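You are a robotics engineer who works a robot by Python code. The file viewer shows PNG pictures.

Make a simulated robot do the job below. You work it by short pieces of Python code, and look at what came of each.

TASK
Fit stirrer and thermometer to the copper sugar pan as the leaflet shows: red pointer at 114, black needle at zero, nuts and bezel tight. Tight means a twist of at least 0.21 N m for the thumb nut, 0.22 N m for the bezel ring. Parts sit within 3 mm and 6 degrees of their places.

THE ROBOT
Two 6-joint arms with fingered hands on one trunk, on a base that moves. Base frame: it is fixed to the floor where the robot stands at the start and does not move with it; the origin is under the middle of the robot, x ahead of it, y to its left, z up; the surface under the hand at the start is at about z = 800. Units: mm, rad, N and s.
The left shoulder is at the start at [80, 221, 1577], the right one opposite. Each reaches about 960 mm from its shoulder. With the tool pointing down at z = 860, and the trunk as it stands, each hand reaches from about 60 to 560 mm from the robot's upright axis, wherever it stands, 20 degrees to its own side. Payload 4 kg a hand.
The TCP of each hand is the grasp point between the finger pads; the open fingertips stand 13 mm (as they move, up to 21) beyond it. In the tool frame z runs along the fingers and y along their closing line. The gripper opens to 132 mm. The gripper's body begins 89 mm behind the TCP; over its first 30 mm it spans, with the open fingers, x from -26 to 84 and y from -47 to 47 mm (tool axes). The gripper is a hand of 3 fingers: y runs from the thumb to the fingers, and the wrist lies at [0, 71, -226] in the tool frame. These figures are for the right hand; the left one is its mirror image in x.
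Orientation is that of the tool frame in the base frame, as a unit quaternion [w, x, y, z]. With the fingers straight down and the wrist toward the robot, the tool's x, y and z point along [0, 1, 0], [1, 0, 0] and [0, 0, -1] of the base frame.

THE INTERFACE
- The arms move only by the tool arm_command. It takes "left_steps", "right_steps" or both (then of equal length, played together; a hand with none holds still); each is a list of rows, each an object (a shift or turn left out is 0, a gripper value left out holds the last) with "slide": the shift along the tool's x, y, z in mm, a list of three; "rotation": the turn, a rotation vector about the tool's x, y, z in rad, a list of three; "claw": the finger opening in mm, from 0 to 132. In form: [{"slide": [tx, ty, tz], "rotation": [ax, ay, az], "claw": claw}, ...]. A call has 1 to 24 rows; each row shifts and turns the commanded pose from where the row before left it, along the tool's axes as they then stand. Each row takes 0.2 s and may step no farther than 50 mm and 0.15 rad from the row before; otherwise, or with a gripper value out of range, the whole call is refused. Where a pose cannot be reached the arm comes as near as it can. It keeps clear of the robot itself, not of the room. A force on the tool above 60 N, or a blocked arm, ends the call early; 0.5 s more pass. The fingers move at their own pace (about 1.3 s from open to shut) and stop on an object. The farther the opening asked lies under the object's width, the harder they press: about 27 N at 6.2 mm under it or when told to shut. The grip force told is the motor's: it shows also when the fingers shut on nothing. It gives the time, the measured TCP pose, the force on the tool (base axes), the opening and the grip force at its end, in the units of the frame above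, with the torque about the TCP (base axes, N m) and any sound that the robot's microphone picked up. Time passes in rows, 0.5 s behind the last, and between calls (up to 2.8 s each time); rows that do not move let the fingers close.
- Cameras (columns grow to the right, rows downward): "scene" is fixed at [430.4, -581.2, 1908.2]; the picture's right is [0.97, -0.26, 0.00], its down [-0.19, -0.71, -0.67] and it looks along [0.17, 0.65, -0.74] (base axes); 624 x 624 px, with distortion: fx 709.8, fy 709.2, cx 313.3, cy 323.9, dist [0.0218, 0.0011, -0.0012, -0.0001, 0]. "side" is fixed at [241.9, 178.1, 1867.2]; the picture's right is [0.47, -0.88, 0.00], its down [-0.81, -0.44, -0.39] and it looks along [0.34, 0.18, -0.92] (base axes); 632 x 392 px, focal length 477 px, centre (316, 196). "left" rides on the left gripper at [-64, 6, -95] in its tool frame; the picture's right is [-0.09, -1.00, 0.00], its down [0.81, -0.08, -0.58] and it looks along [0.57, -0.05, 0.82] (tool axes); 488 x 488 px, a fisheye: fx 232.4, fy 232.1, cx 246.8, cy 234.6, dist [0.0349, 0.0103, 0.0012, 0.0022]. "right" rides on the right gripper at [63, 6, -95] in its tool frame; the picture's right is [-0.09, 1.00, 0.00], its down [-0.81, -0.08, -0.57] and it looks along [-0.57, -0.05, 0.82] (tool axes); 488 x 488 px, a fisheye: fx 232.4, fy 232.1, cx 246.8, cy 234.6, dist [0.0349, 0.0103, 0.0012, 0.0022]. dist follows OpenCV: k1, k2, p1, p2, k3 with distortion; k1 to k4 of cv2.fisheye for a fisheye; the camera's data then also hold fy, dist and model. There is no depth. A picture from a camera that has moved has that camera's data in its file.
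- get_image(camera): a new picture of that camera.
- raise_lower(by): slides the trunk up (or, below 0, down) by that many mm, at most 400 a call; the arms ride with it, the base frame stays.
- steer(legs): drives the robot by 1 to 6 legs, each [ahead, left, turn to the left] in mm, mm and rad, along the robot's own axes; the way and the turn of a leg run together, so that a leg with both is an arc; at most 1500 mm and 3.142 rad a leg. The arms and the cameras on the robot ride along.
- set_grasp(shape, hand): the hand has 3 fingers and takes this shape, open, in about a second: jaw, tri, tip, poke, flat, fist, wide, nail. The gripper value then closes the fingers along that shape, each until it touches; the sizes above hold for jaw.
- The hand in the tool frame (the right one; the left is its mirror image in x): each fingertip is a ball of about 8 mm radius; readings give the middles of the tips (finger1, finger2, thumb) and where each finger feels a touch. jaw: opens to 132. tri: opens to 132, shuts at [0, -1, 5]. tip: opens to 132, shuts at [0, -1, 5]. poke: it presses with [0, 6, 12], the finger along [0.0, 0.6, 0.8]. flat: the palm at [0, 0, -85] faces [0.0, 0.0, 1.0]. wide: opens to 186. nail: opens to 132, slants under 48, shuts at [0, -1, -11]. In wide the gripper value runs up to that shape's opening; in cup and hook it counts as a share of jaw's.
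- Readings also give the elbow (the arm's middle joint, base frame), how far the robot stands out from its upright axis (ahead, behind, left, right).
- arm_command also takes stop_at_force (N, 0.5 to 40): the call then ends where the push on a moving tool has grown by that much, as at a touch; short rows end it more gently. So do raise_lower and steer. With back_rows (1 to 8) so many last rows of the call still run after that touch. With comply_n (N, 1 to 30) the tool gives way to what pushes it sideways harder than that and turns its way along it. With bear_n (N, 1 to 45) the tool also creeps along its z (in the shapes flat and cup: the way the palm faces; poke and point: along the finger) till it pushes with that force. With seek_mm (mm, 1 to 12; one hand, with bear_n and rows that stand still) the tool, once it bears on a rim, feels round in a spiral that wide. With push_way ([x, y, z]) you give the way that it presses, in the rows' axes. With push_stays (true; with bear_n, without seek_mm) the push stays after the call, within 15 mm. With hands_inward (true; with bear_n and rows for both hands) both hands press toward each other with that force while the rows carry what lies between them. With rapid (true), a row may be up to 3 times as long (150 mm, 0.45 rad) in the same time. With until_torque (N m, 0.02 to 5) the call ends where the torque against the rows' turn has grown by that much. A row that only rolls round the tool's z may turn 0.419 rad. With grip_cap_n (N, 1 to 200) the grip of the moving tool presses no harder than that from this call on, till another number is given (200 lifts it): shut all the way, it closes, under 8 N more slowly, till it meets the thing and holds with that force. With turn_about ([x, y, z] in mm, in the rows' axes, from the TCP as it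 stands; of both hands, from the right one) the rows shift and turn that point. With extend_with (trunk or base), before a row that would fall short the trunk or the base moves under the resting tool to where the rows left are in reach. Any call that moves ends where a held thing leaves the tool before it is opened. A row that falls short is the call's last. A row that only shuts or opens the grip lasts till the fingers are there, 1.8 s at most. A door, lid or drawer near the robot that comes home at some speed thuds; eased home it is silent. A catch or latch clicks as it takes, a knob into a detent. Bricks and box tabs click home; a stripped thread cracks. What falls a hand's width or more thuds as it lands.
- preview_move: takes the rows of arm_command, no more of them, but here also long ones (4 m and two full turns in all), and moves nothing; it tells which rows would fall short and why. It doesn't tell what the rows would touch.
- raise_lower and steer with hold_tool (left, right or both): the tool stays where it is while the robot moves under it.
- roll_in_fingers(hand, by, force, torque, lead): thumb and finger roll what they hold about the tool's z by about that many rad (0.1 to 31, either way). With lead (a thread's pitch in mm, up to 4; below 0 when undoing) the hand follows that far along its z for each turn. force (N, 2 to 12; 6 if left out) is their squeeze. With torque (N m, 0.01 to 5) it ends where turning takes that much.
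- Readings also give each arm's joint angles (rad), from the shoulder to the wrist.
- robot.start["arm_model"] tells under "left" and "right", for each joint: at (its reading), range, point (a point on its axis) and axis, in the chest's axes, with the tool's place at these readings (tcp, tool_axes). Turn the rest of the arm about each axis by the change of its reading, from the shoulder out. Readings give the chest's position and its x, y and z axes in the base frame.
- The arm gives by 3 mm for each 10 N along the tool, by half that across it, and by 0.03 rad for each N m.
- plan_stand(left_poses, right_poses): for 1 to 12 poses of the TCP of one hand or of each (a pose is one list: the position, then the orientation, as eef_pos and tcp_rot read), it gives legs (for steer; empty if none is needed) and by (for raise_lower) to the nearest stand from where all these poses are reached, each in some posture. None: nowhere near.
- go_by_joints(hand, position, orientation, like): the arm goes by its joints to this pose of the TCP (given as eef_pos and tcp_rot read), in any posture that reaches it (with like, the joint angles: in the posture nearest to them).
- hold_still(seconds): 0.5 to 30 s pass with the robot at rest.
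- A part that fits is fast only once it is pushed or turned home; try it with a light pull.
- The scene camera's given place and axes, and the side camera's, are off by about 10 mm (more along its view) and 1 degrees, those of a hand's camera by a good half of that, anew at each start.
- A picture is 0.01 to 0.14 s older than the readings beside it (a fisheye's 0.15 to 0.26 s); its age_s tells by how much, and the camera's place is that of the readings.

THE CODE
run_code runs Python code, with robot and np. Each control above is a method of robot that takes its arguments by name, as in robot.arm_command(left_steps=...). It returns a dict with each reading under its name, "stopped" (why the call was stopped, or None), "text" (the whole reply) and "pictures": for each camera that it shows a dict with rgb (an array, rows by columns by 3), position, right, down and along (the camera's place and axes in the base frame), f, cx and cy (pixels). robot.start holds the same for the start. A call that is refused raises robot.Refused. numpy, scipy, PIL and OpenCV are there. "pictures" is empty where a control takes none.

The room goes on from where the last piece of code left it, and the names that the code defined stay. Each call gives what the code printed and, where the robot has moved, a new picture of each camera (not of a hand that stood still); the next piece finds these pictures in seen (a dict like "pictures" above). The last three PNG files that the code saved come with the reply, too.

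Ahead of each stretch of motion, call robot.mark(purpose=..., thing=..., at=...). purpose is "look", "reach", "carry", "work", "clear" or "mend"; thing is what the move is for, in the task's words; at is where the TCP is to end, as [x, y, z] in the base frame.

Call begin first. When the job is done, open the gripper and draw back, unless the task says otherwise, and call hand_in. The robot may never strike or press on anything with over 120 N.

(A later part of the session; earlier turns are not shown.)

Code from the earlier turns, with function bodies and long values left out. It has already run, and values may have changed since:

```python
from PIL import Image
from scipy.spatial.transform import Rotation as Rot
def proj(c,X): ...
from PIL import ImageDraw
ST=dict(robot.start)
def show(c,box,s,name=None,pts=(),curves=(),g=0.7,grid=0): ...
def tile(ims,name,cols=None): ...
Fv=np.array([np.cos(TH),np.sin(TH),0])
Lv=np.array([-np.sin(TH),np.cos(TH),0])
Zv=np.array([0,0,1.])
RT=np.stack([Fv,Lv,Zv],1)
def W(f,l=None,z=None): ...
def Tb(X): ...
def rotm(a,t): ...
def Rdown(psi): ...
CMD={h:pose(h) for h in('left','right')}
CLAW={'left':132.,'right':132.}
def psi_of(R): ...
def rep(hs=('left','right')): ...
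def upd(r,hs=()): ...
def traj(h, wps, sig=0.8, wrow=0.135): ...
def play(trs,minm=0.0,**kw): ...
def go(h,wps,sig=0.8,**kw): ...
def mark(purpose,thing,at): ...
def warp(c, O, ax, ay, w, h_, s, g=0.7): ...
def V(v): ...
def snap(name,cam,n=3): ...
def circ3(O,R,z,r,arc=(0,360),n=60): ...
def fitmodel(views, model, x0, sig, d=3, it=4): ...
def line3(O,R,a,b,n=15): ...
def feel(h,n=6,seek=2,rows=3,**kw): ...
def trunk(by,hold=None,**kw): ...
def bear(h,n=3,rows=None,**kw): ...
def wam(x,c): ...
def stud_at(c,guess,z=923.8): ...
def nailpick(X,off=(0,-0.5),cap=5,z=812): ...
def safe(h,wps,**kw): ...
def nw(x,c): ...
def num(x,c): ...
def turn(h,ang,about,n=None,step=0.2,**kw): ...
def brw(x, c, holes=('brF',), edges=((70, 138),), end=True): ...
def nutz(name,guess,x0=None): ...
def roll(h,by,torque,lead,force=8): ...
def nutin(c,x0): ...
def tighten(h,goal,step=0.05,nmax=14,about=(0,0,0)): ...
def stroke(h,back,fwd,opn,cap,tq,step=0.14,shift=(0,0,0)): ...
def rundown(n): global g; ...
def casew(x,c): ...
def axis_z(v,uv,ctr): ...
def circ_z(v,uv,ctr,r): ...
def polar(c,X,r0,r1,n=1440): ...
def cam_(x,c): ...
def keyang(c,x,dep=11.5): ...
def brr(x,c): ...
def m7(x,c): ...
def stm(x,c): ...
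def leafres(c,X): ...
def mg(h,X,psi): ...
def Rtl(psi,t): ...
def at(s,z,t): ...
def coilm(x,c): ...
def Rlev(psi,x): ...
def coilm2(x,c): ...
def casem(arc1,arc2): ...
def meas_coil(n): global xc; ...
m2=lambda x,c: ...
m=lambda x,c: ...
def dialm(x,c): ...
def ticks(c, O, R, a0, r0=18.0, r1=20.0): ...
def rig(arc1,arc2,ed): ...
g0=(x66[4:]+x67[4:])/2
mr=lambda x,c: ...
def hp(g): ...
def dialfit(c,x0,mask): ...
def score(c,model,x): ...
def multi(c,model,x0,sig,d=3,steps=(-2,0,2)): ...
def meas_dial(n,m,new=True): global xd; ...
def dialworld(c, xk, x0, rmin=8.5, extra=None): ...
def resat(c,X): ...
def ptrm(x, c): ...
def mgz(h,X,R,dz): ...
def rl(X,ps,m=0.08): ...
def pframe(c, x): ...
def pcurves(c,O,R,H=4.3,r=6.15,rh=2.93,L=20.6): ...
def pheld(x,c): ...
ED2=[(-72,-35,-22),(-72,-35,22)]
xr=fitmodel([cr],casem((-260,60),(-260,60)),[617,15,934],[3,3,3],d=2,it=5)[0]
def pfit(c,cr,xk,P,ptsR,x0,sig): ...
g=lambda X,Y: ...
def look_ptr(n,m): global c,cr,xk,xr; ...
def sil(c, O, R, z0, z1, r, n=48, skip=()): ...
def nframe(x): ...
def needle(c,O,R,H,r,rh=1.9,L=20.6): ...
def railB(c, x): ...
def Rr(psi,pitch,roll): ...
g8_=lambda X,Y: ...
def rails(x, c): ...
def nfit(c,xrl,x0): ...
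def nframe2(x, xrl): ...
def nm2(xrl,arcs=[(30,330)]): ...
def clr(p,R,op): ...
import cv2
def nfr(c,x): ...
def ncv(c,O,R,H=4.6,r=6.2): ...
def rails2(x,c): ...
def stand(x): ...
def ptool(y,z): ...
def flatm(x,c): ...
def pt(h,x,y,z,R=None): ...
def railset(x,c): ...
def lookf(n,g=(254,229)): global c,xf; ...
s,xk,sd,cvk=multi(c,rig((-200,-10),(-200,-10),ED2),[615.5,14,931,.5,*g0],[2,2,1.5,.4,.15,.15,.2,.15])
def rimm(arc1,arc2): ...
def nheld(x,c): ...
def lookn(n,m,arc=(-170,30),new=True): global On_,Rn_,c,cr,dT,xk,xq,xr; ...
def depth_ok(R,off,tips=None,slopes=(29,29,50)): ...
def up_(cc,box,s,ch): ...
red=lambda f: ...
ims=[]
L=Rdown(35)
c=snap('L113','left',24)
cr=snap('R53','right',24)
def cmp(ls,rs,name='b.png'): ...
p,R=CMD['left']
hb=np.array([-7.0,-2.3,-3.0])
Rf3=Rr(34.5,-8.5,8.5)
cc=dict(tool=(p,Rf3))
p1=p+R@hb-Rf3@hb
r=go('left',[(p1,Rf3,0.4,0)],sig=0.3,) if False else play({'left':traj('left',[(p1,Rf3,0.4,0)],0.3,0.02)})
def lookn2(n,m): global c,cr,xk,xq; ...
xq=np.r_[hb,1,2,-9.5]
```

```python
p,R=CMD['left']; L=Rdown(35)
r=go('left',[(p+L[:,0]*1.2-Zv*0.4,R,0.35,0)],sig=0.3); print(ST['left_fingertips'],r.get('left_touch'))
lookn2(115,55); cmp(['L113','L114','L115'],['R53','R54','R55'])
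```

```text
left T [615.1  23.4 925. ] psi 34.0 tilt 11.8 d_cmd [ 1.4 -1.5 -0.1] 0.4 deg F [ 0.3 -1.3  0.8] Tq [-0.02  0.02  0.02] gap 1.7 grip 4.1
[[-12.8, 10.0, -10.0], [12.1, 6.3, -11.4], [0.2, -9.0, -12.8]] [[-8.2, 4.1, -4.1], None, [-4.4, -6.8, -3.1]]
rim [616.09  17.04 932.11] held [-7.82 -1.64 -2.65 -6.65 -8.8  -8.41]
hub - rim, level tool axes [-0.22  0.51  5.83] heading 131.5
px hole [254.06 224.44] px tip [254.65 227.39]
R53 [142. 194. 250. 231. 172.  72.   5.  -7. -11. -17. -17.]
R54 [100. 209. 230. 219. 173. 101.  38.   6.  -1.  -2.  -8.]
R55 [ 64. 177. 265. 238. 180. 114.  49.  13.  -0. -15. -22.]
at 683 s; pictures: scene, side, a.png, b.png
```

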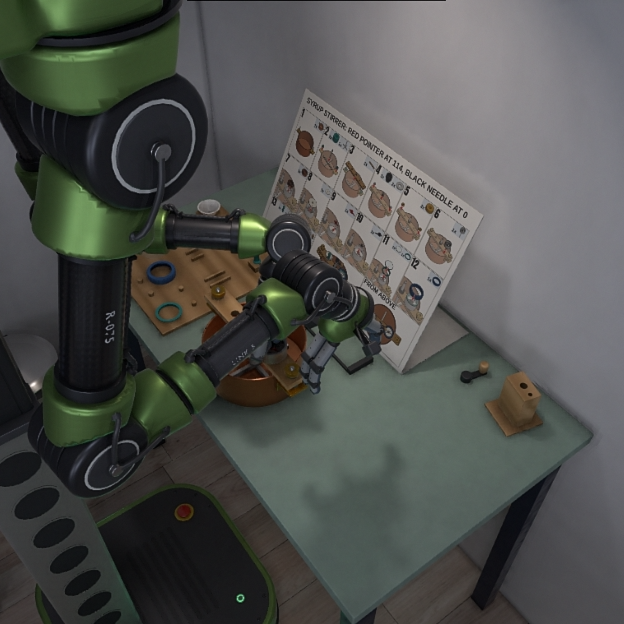

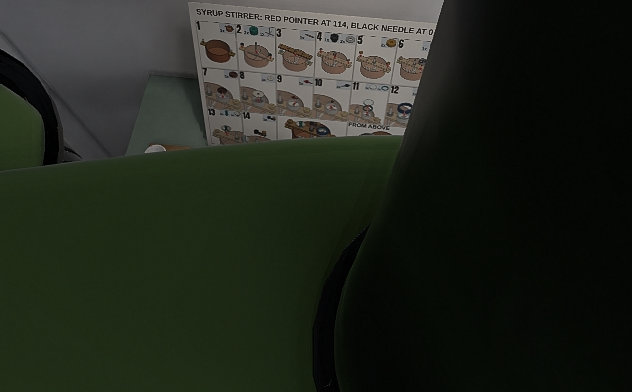

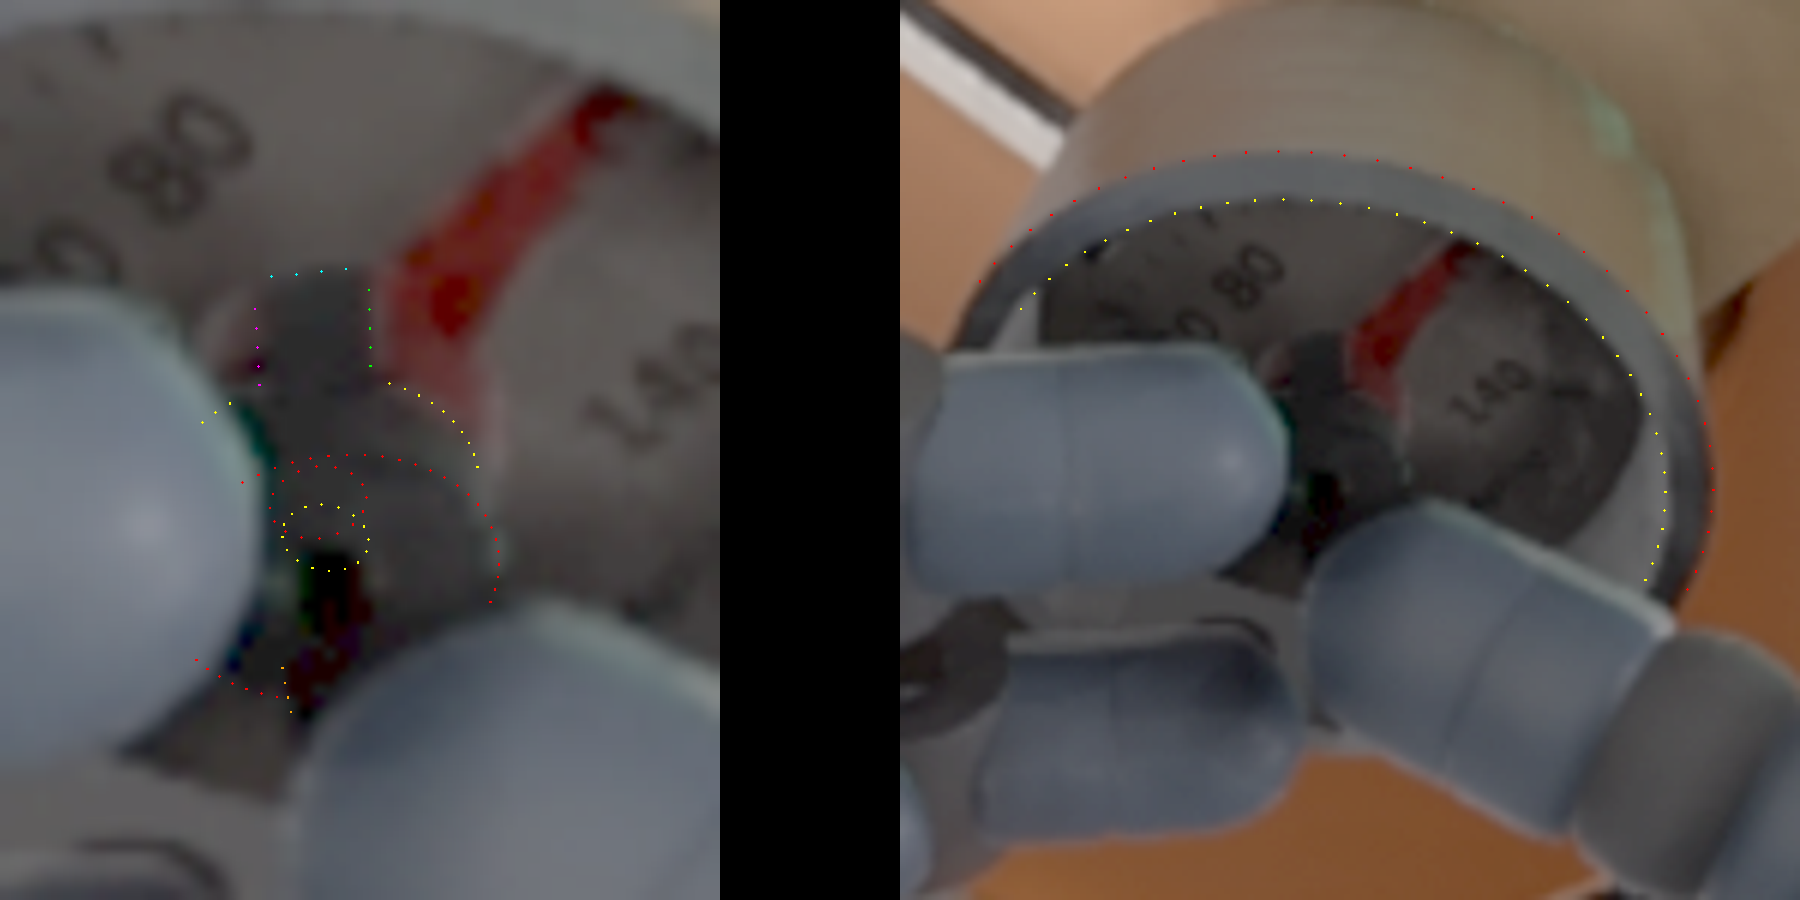

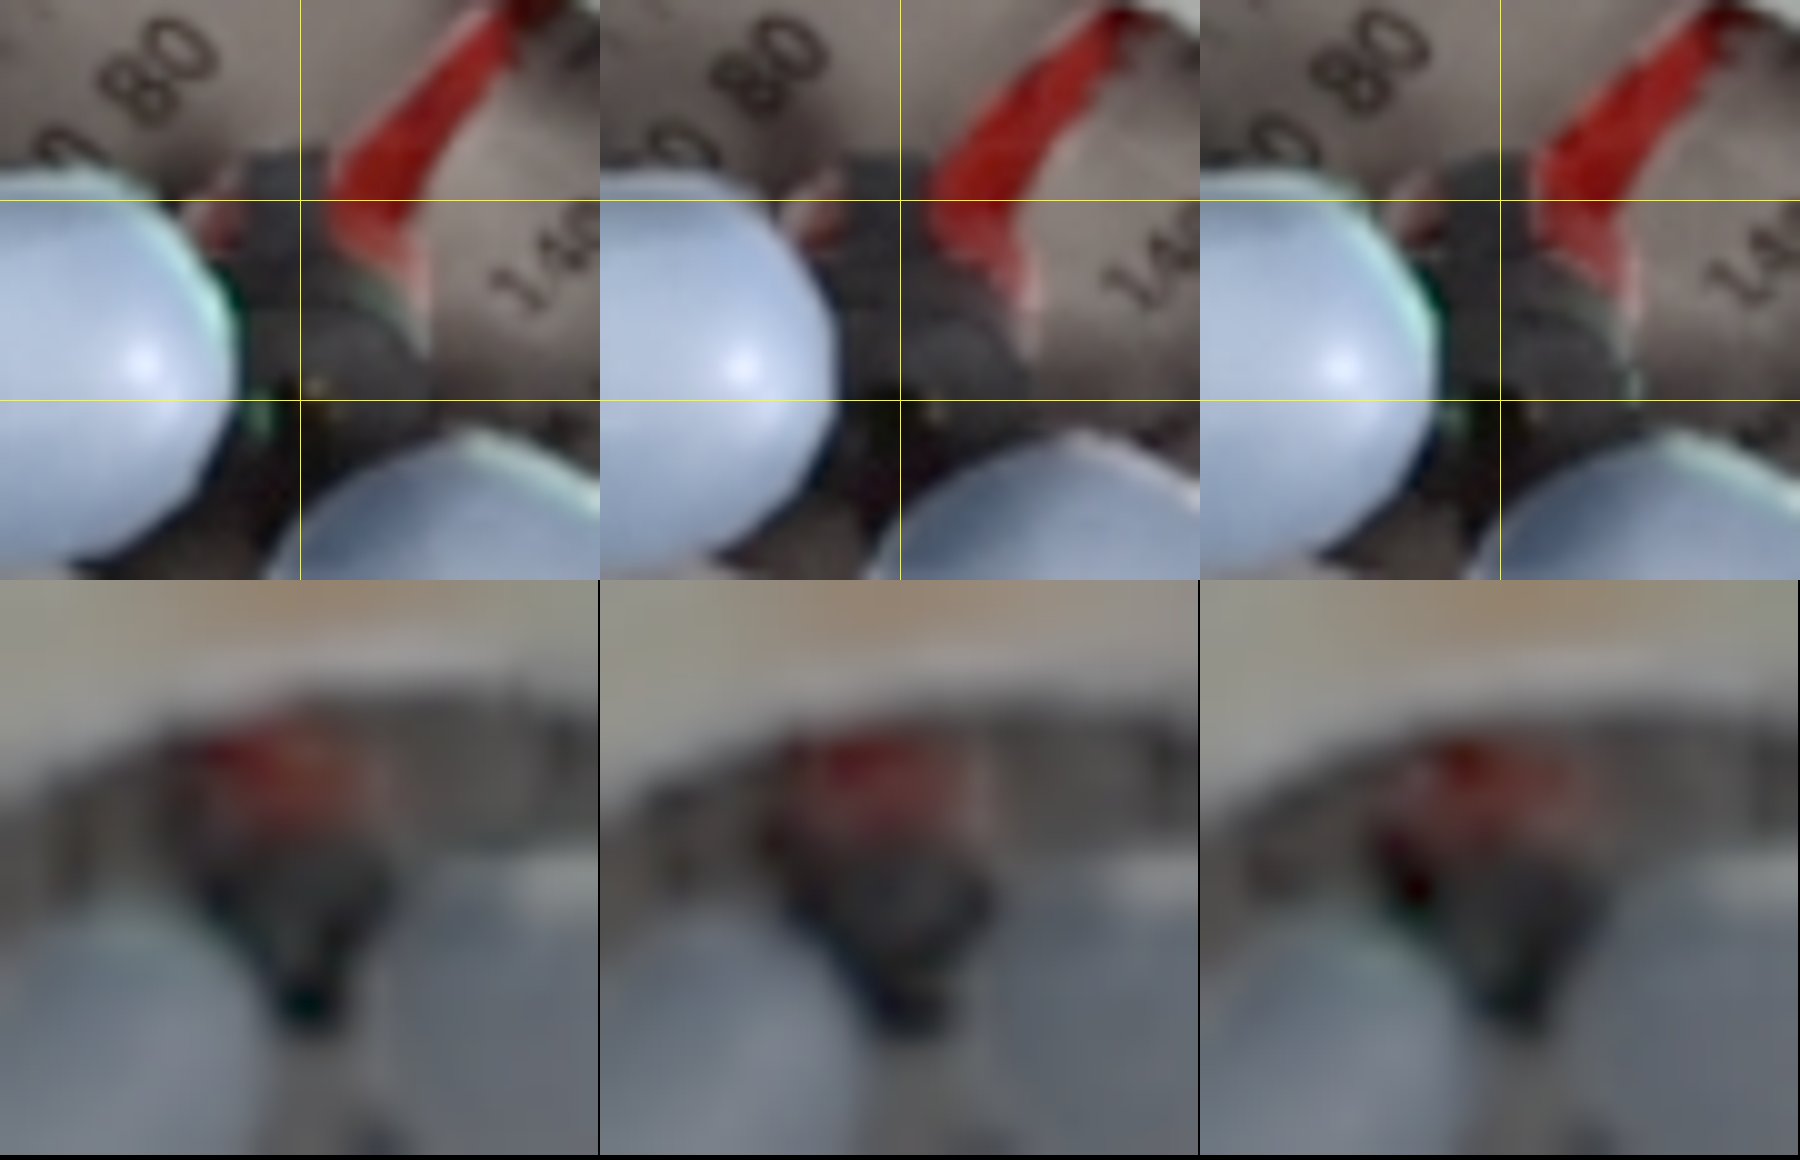

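```python
p,R=CMD['left']; L=Rdown(35)
r=go('left',[(p-L[:,0]*0.7-L[:,1]*0.3-Zv*1.0,R,0.4,0)],sig=0.3); print(ST['left_fingertips'],r.get('left_touch'))
lookn2(116,56); cmp(['L114','L115','L116'],['R54','R55','R56'])
```

```text
left T [614.9  23.8 924. ] psi 34.0 tilt 11.8 d_cmd [ 1.1 -0.4 -0.1] 0.5 deg F [ 1.8 -1.5  2.5] Tq [-0.   -0.01  0.02] gap 1.5 grip 3.9
[[-12.8, 10.0, -10.0], [12.1, 6.3, -11.4], [0.2, -9.0, -12.8]] [[-8.6, 5.2, -5.1], None, [-5.0, -4.9, -4.3]]
rim [616.42  16.2  931.49] held [-7.9  -1.72 -2.6  -1.72 -9.12 -8.21]
hub - rim, level tool axes [-0.12  0.35  6.29] heading 131.7
px hole [254.25 224.22] px tip [254.36 227.61]
R54 [100. 209. 230. 219. 173. 101.  38.   6.  -1.  -2.  -8.]
R55 [ 64. 177. 265. 238. 180. 114.  49.  13.  -0. -15. -22.]
R56 [ 82. 212. 229. 208. 158. 103.  45.   6. -11. -12. -19.]
at 684 s; pictures: scene, side, a.png, b.png
```

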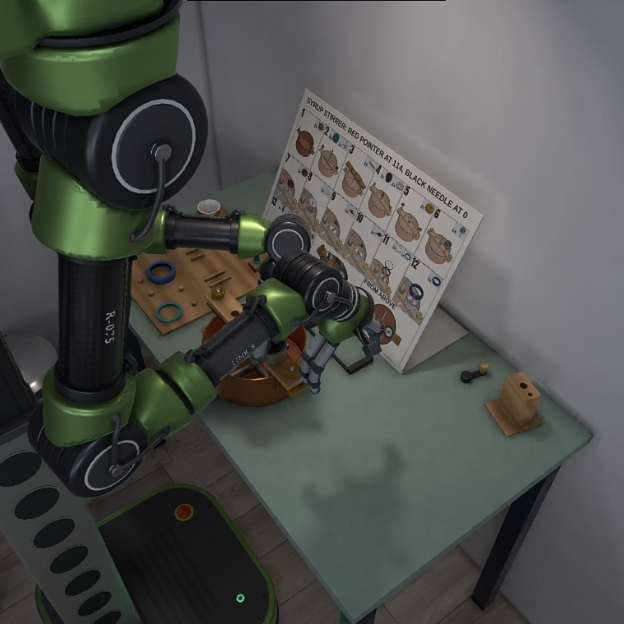

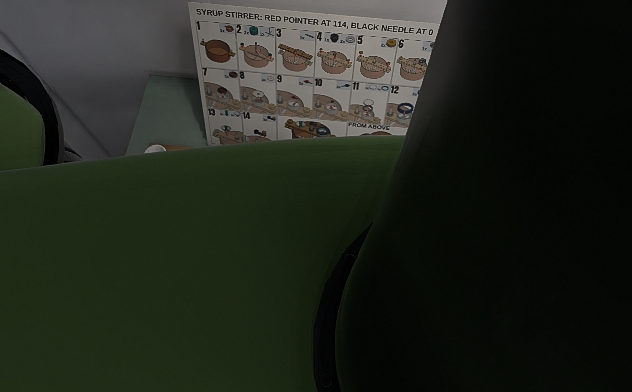

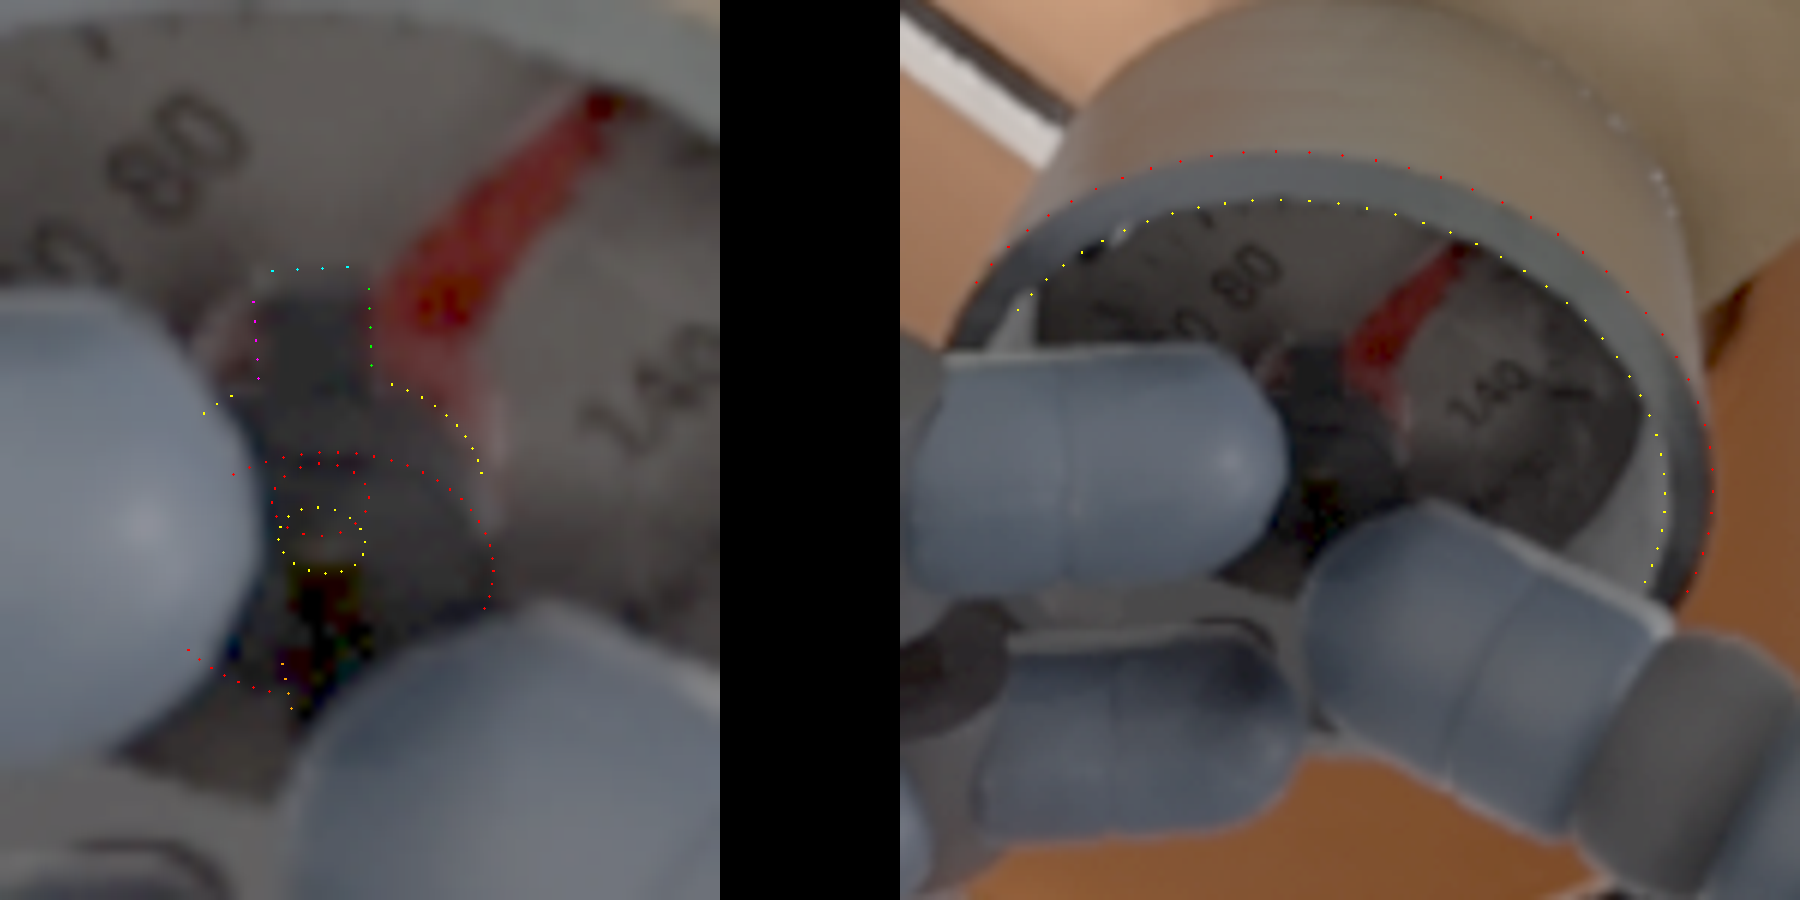

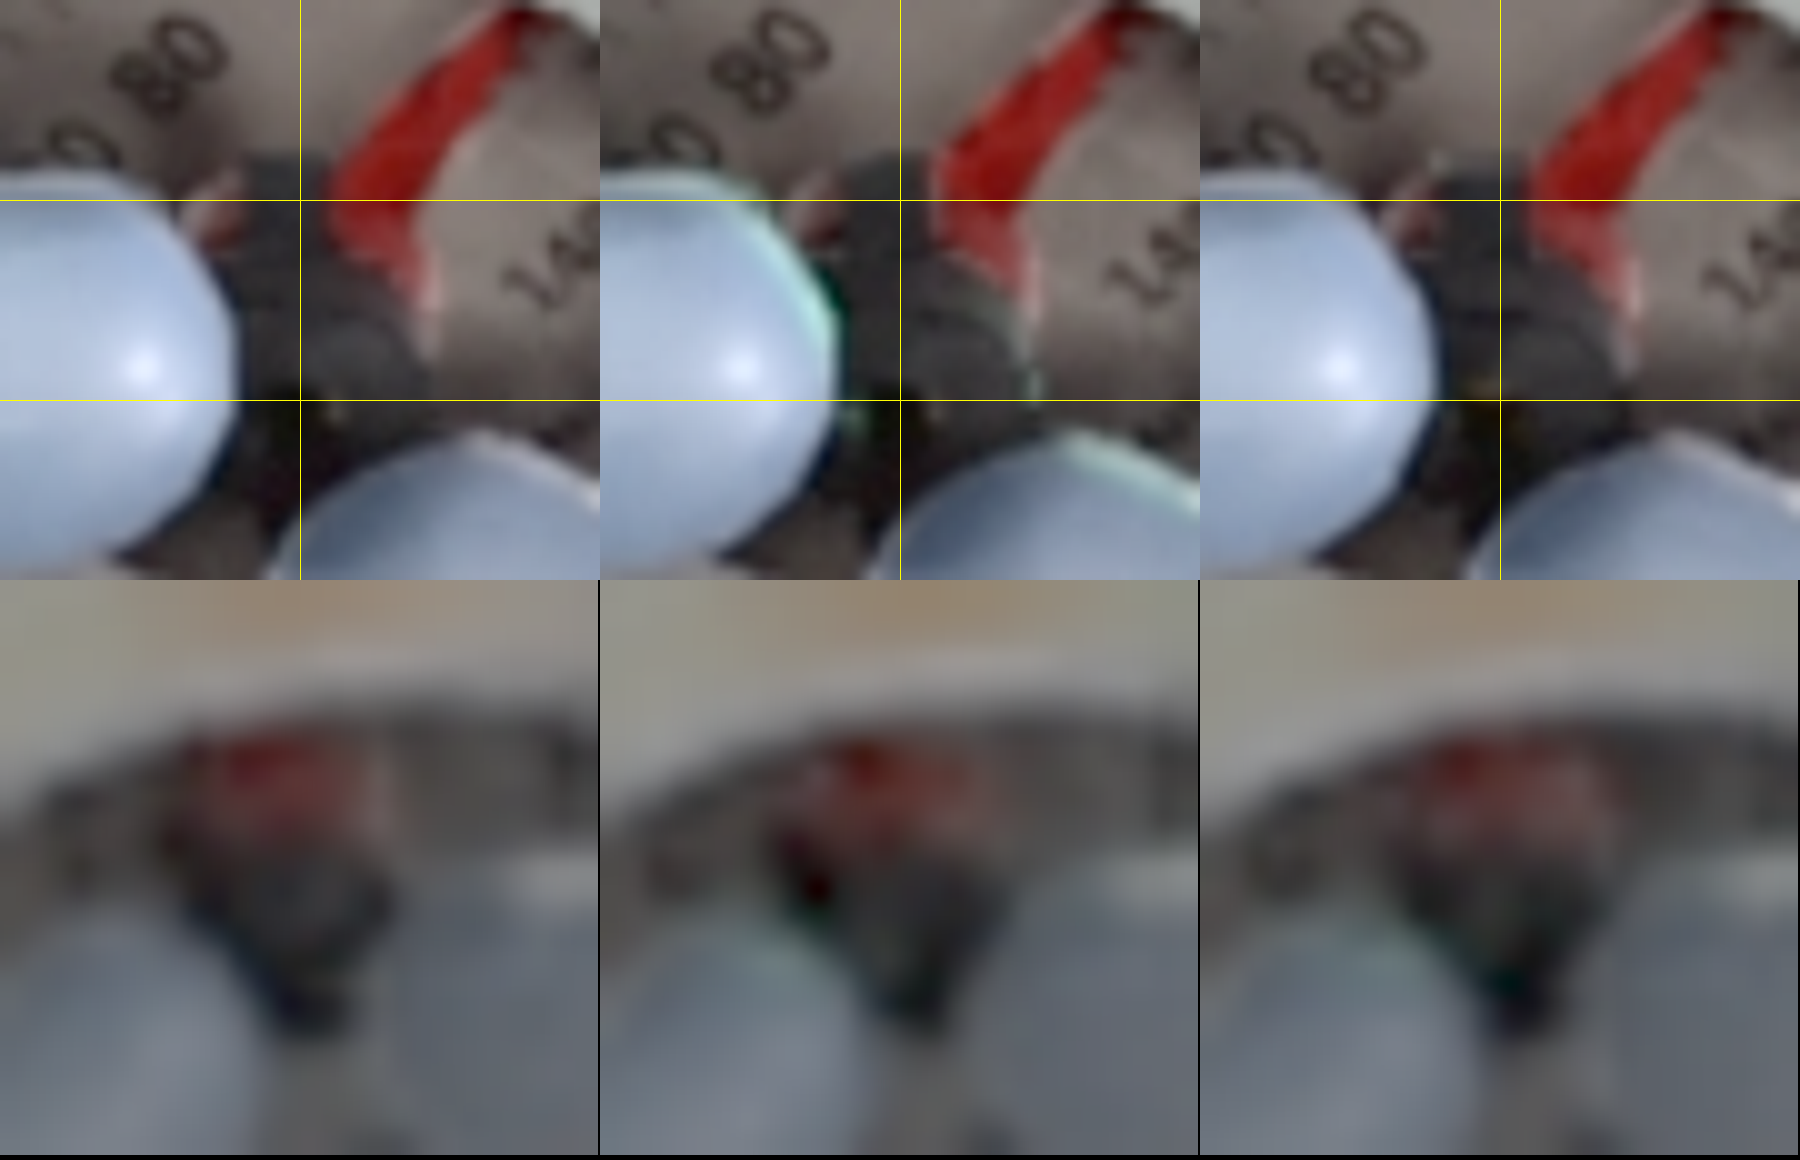

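```python
mark('clear','black needle',CMD['left'][0])
r=upd(robot.arm_command(left_steps=[{'claw':4},{'claw':7},{}])); CLAW['left']=7; rep(('left',)); print(ST['left_fingertips'],r.get('left_touch'))
c=snap('L117','left',16); cr=snap('R57','right',16)
xk_,sd,cvk=fitmodel([c],rimm((-150,5),(-150,5)),xk[:3],[2,2,2],d=4,it=7); xk=np.r_[xk_,xk[3:]]; O=W(xk[:3])
ex=[proj(c,circ3(O,RT,-4.2,1.6,n=16)[0]),proj(c,circ3(O,RT,-3.9,6.05,n=36)[0])]
tile([show(c,(228,183,288,258),12,curves=ex,g=0.4),show(cr,(274,283,314,328),20,g=0.5)],'a.png')
```

```text
left T [614.9  25.2 923.5] psi 34.0 tilt 11.8 d_cmd [ 1.1  1.  -0.6] 0.4 deg F [ 0.1 -0.7  2.7] Tq [-0.04 -0.01  0.01] gap 6.9 grip 0.0
[[-11.7, 10.9, -11.4], [12.0, 8.2, -12.4], [0.4, -11.6, -13.0]] [[-12.3, 24.6, -6.0], [15.5, 6.5, -5.0], [0.7, -23.2, -12.7]]
at 685 s; pictures: scene, left, side, a.png
```

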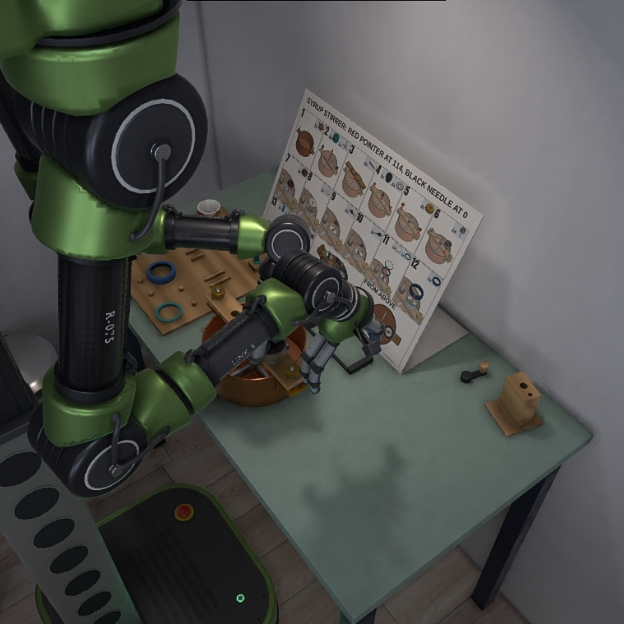

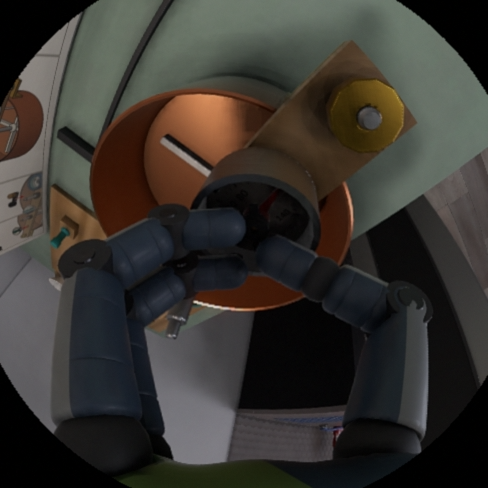

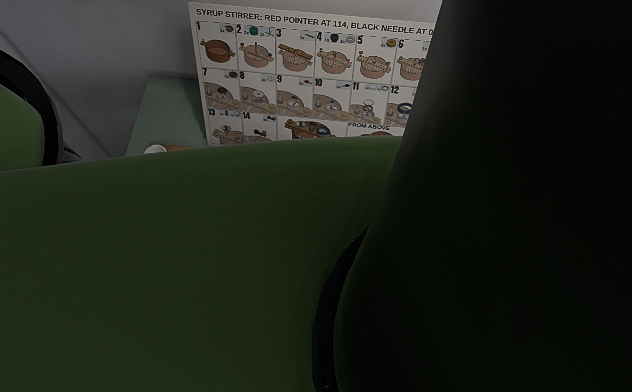

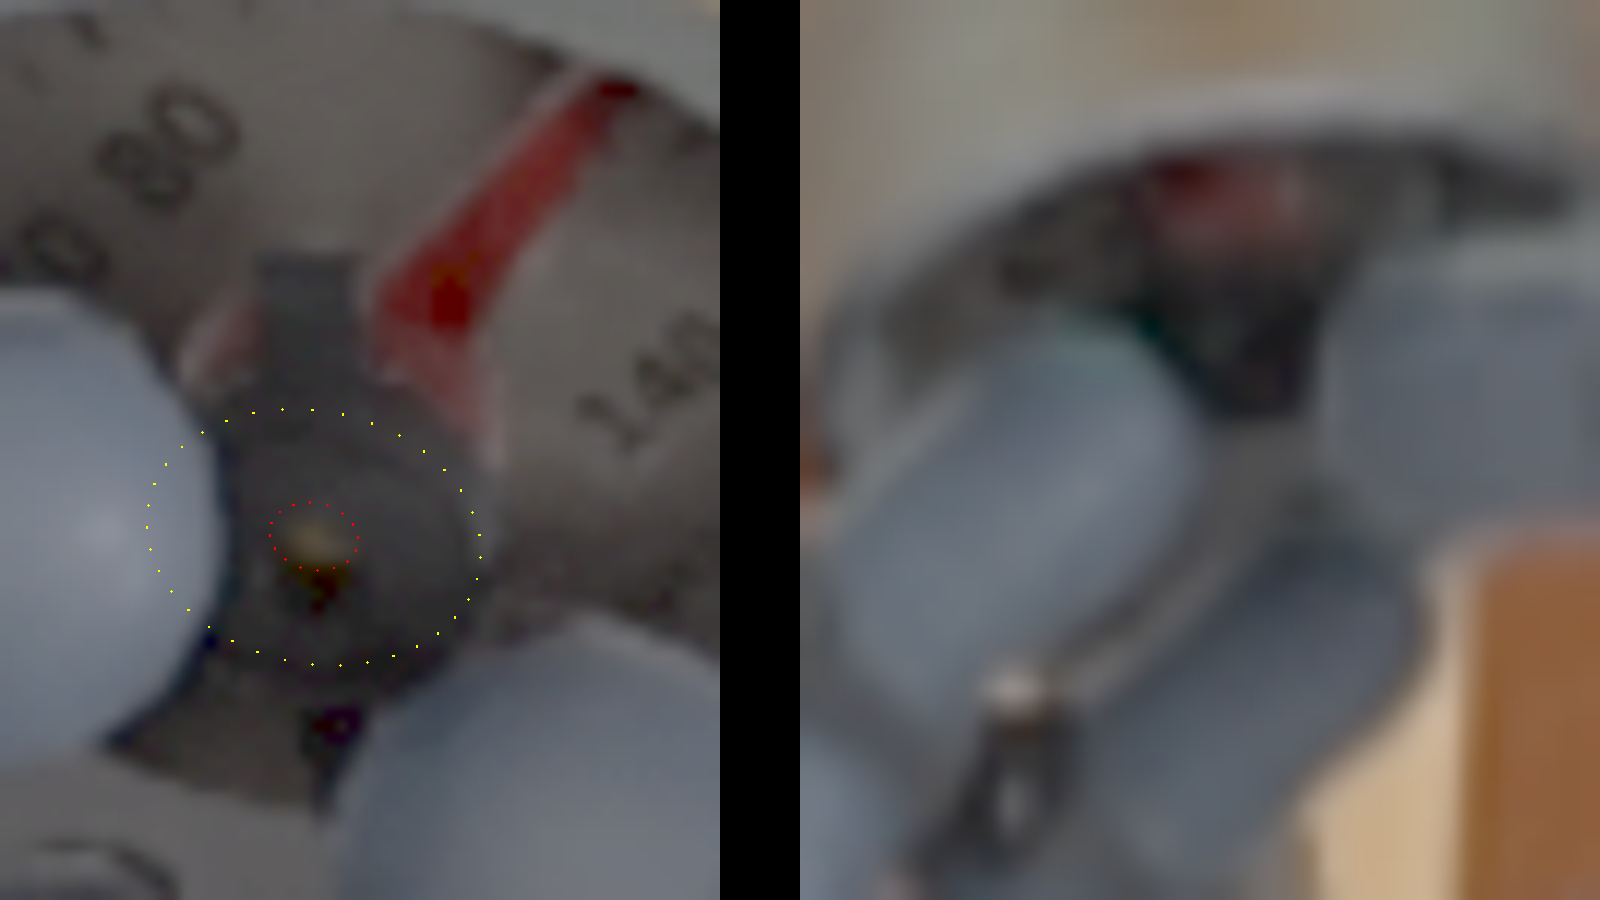

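```python
p,R=CMD['left']; pv=W(626,28,962); Rv=Rr(36,0,0)
mark('clear','black needle',pv)
r=go('left',[(p+Zv*12,R,4,7),(pv,Rv,10,20)],sig=0.6); print(ST['left_fingertips'],r.get('left_touch'))
c=snap('L118','left',20); cr=snap('R58','right',20)
s,xk,sd,cvk=multi(c,rig((-230,60),(-230,60),ED2),[617,14,934,.5,*g0],[2,2,2,.4,.15,.15,.2,.15]); O=W(xk[:3]); print(xk[:4])
uv=proj(c,O-Zv*6)
ex=[proj(c,circ3(O,RT,-4.2,1.6,n=16)[0]),proj(c,circ3(O,RT,-3.9,6.05,n=36)[0])]
tile([show(c,(uv[0]-50,uv[1]-45,uv[0]+50,uv[1]+55),9,curves=ex,g=0.5),show(cr,(274,283,314,328),20,g=0.5)],'a.png')
```

```text
left T [625.9  28.9 962.2] psi 35.7 tilt 0.2 d_cmd [-0.1  0.9  0.2] 0.3 deg F [ 0.2 -0.5 -1. ] Tq [-0.02  0.02 -0.02] gap 19.4 grip 0.1
[[-12.0, 18.1, -10.6], [12.2, 17.9, -10.5], [-0.3, -18.4, -12.3]] None
[616.92  14.72 933.27   0.78]
at 687 s; pictures: scene, left, side, a.png
```

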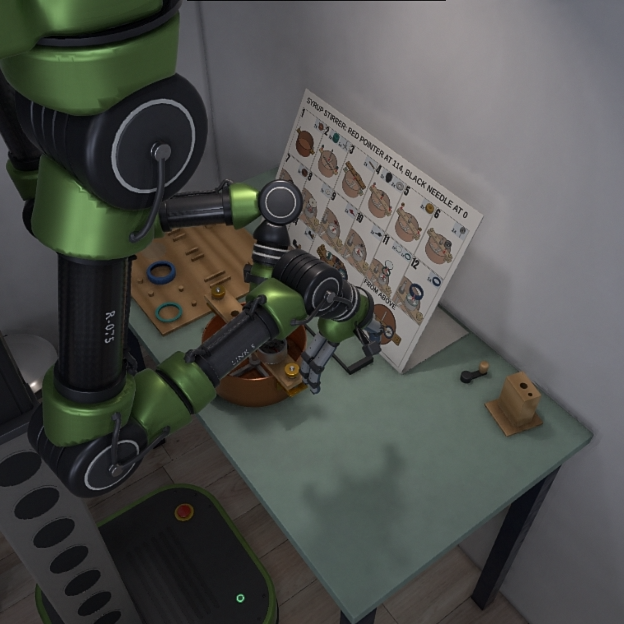

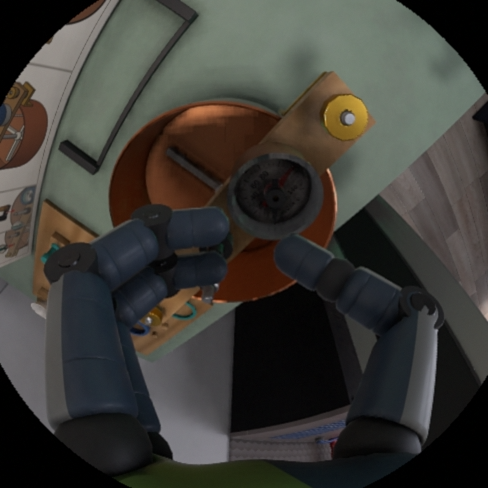

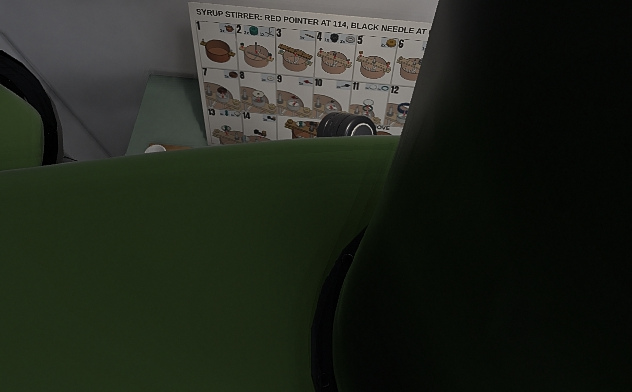

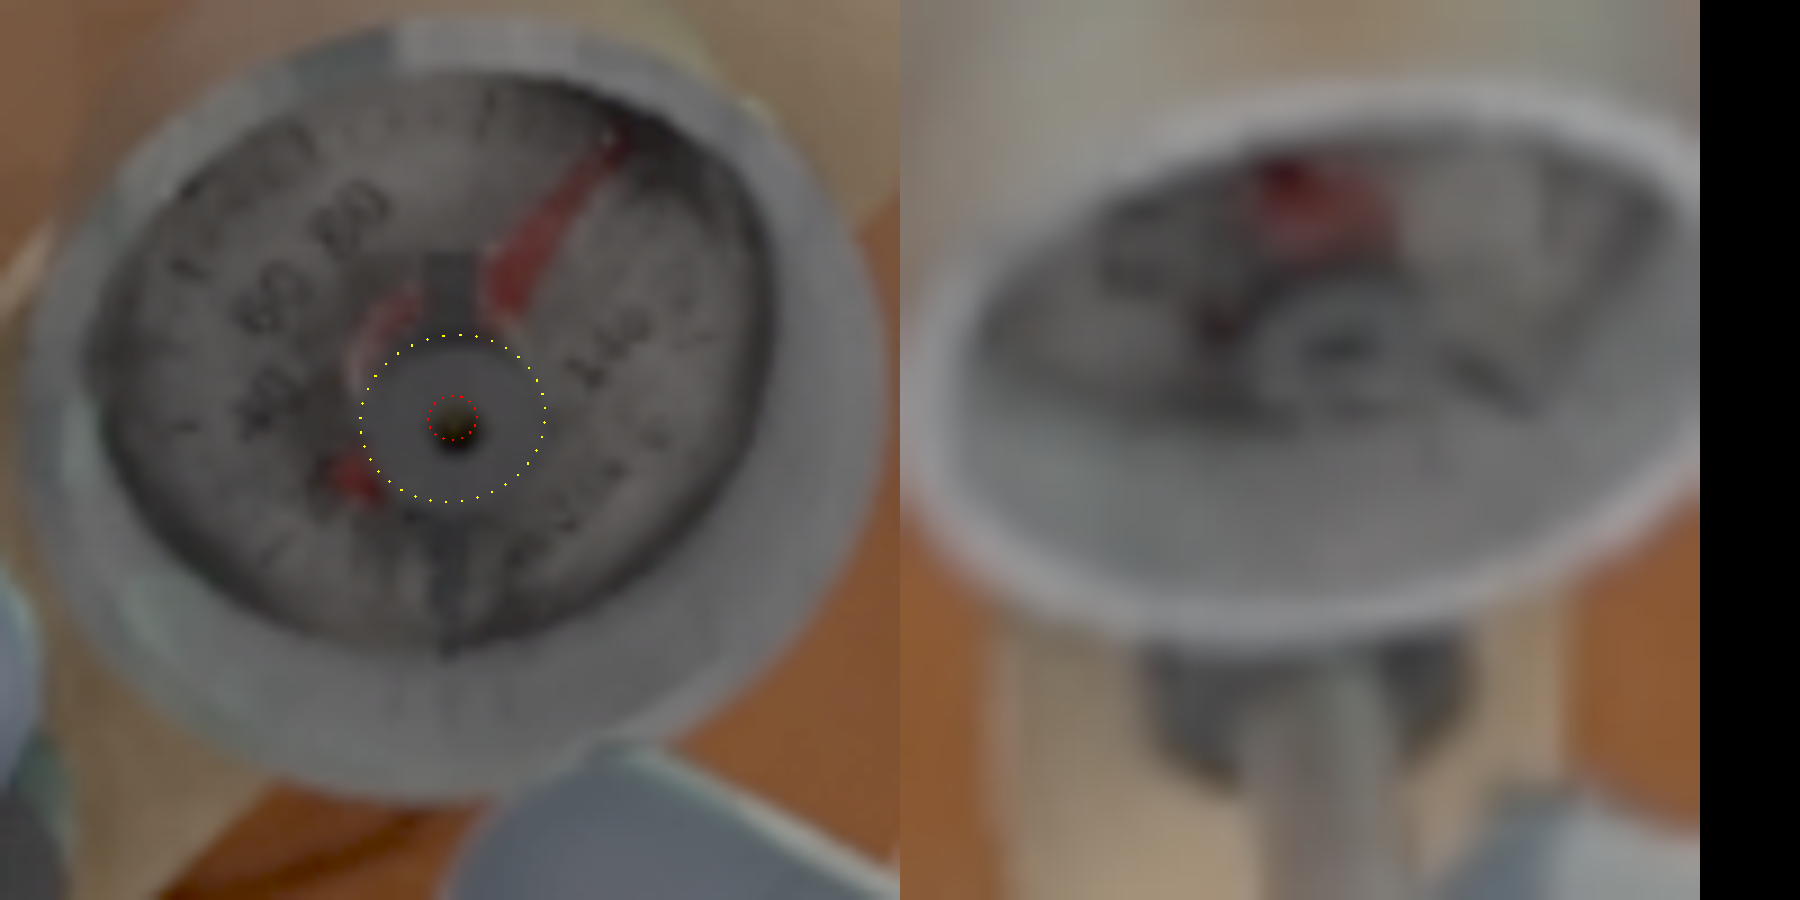

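```python
xd,cost=dialworld(c,xk,[0,0,14,0,0,-.3]); print('dial',xd,cost)
xr=fitmodel([cr],casem((-200,20),(-200,20)),xr,[1,1,.5],d=2,it=4)[0]; print('xr',xr)
def seatm(O0):
    def m(x,c):
        O=(W(xr) if c is cr else O0)+W(x[0],x[1],-x[2]); B=RT@Rot.from_rotvec(np.radians([x[4],x[5],0])).as_matrix()@rotm(Zv,np.radians(x[3]))
        if c is cr: return [circ3(O,B,4.3,6.05,[(60,200)],n=24),circ3(O,B,4.3,1.8,n=10),circ3(O,B,0,6.05,[(100,160)],n=24)]
        return [circ3(O,B,4.3,6.05,[(30,50),(80,100),(235,330)],n=48),circ3(O,B,4.3,1.8,[(-90,90)],n=16),circ3(O,B,0,6.05,[(115,150),(205,240)],n=48),line3(O,B,(9,1.6,1.2),(15,1.0,1.2),8),line3(O,B,(9,-1.6,1.2),(15,-1.0,1.2),8),line3(O,B,(-10.75,-1.3,0.3),(-10.75,1.3,0.3),4),line3(O,B,(-10.2,2.0,1),(-7,2.0,1),5),line3(O,B,(-10.2,-2.0,1),(-7,-2.0,1),5)]
    return m
x,sd,cv=fitmodel([c,cr],seatm(O),[0,0,7,132,0,0],[.25,.25,2,5,3,3],d=2,it=6); print(x,sd); xs=x
tile([show(c,(uv[0]-30,uv[1]-25,uv[0]+30,uv[1]+35),15,curves=cv[0],g=0.5),show(cr,(274,283,314,328),20,g=0.5,curves=cv[1])],'a.png')
# the dial and the needle seen from straight above, each in its own plane
i1=warp(c,O+W(xd[0],xd[1],-xd[2]),-Lv,Fv,52,52,16,0.5); i2=warp(c,O-Zv*(x[2]-1),-Lv,Fv,52,52,16,0.5); i3=warp(c,O-Zv*11.5,-Lv,Fv,52,52,16,0.5)
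ims=[]
for im in (i1,i2):
    im=Image.fromarray(im); d=ImageDraw.Draw(im)
    for a in (133.5,127.5,139.5):
        for r_ in np.arange(8,25,1.5): X=416-r_*16*np.sin(np.radians(a)); Y=416-r_*16*np.cos(np.radians(a)); d.ellipse([X-1,Y-1,X+1,Y+1],fill='yellow' if a==133.5 else 'cyan')
    ims.append(im)
tile(ims,'b.png')
```

```text
dial [-0.85  1.07 16.4  -2.02  0.44 -0.54] 33.18982321539301
xr [616.7   17.29 932.21]
[ -0.17   0.24   7.39 133.34   2.43   0.54] [0.14 0.11 0.28 0.51 1.89 1.8 ]
at 687 s; pictures: a.png, b.png
```

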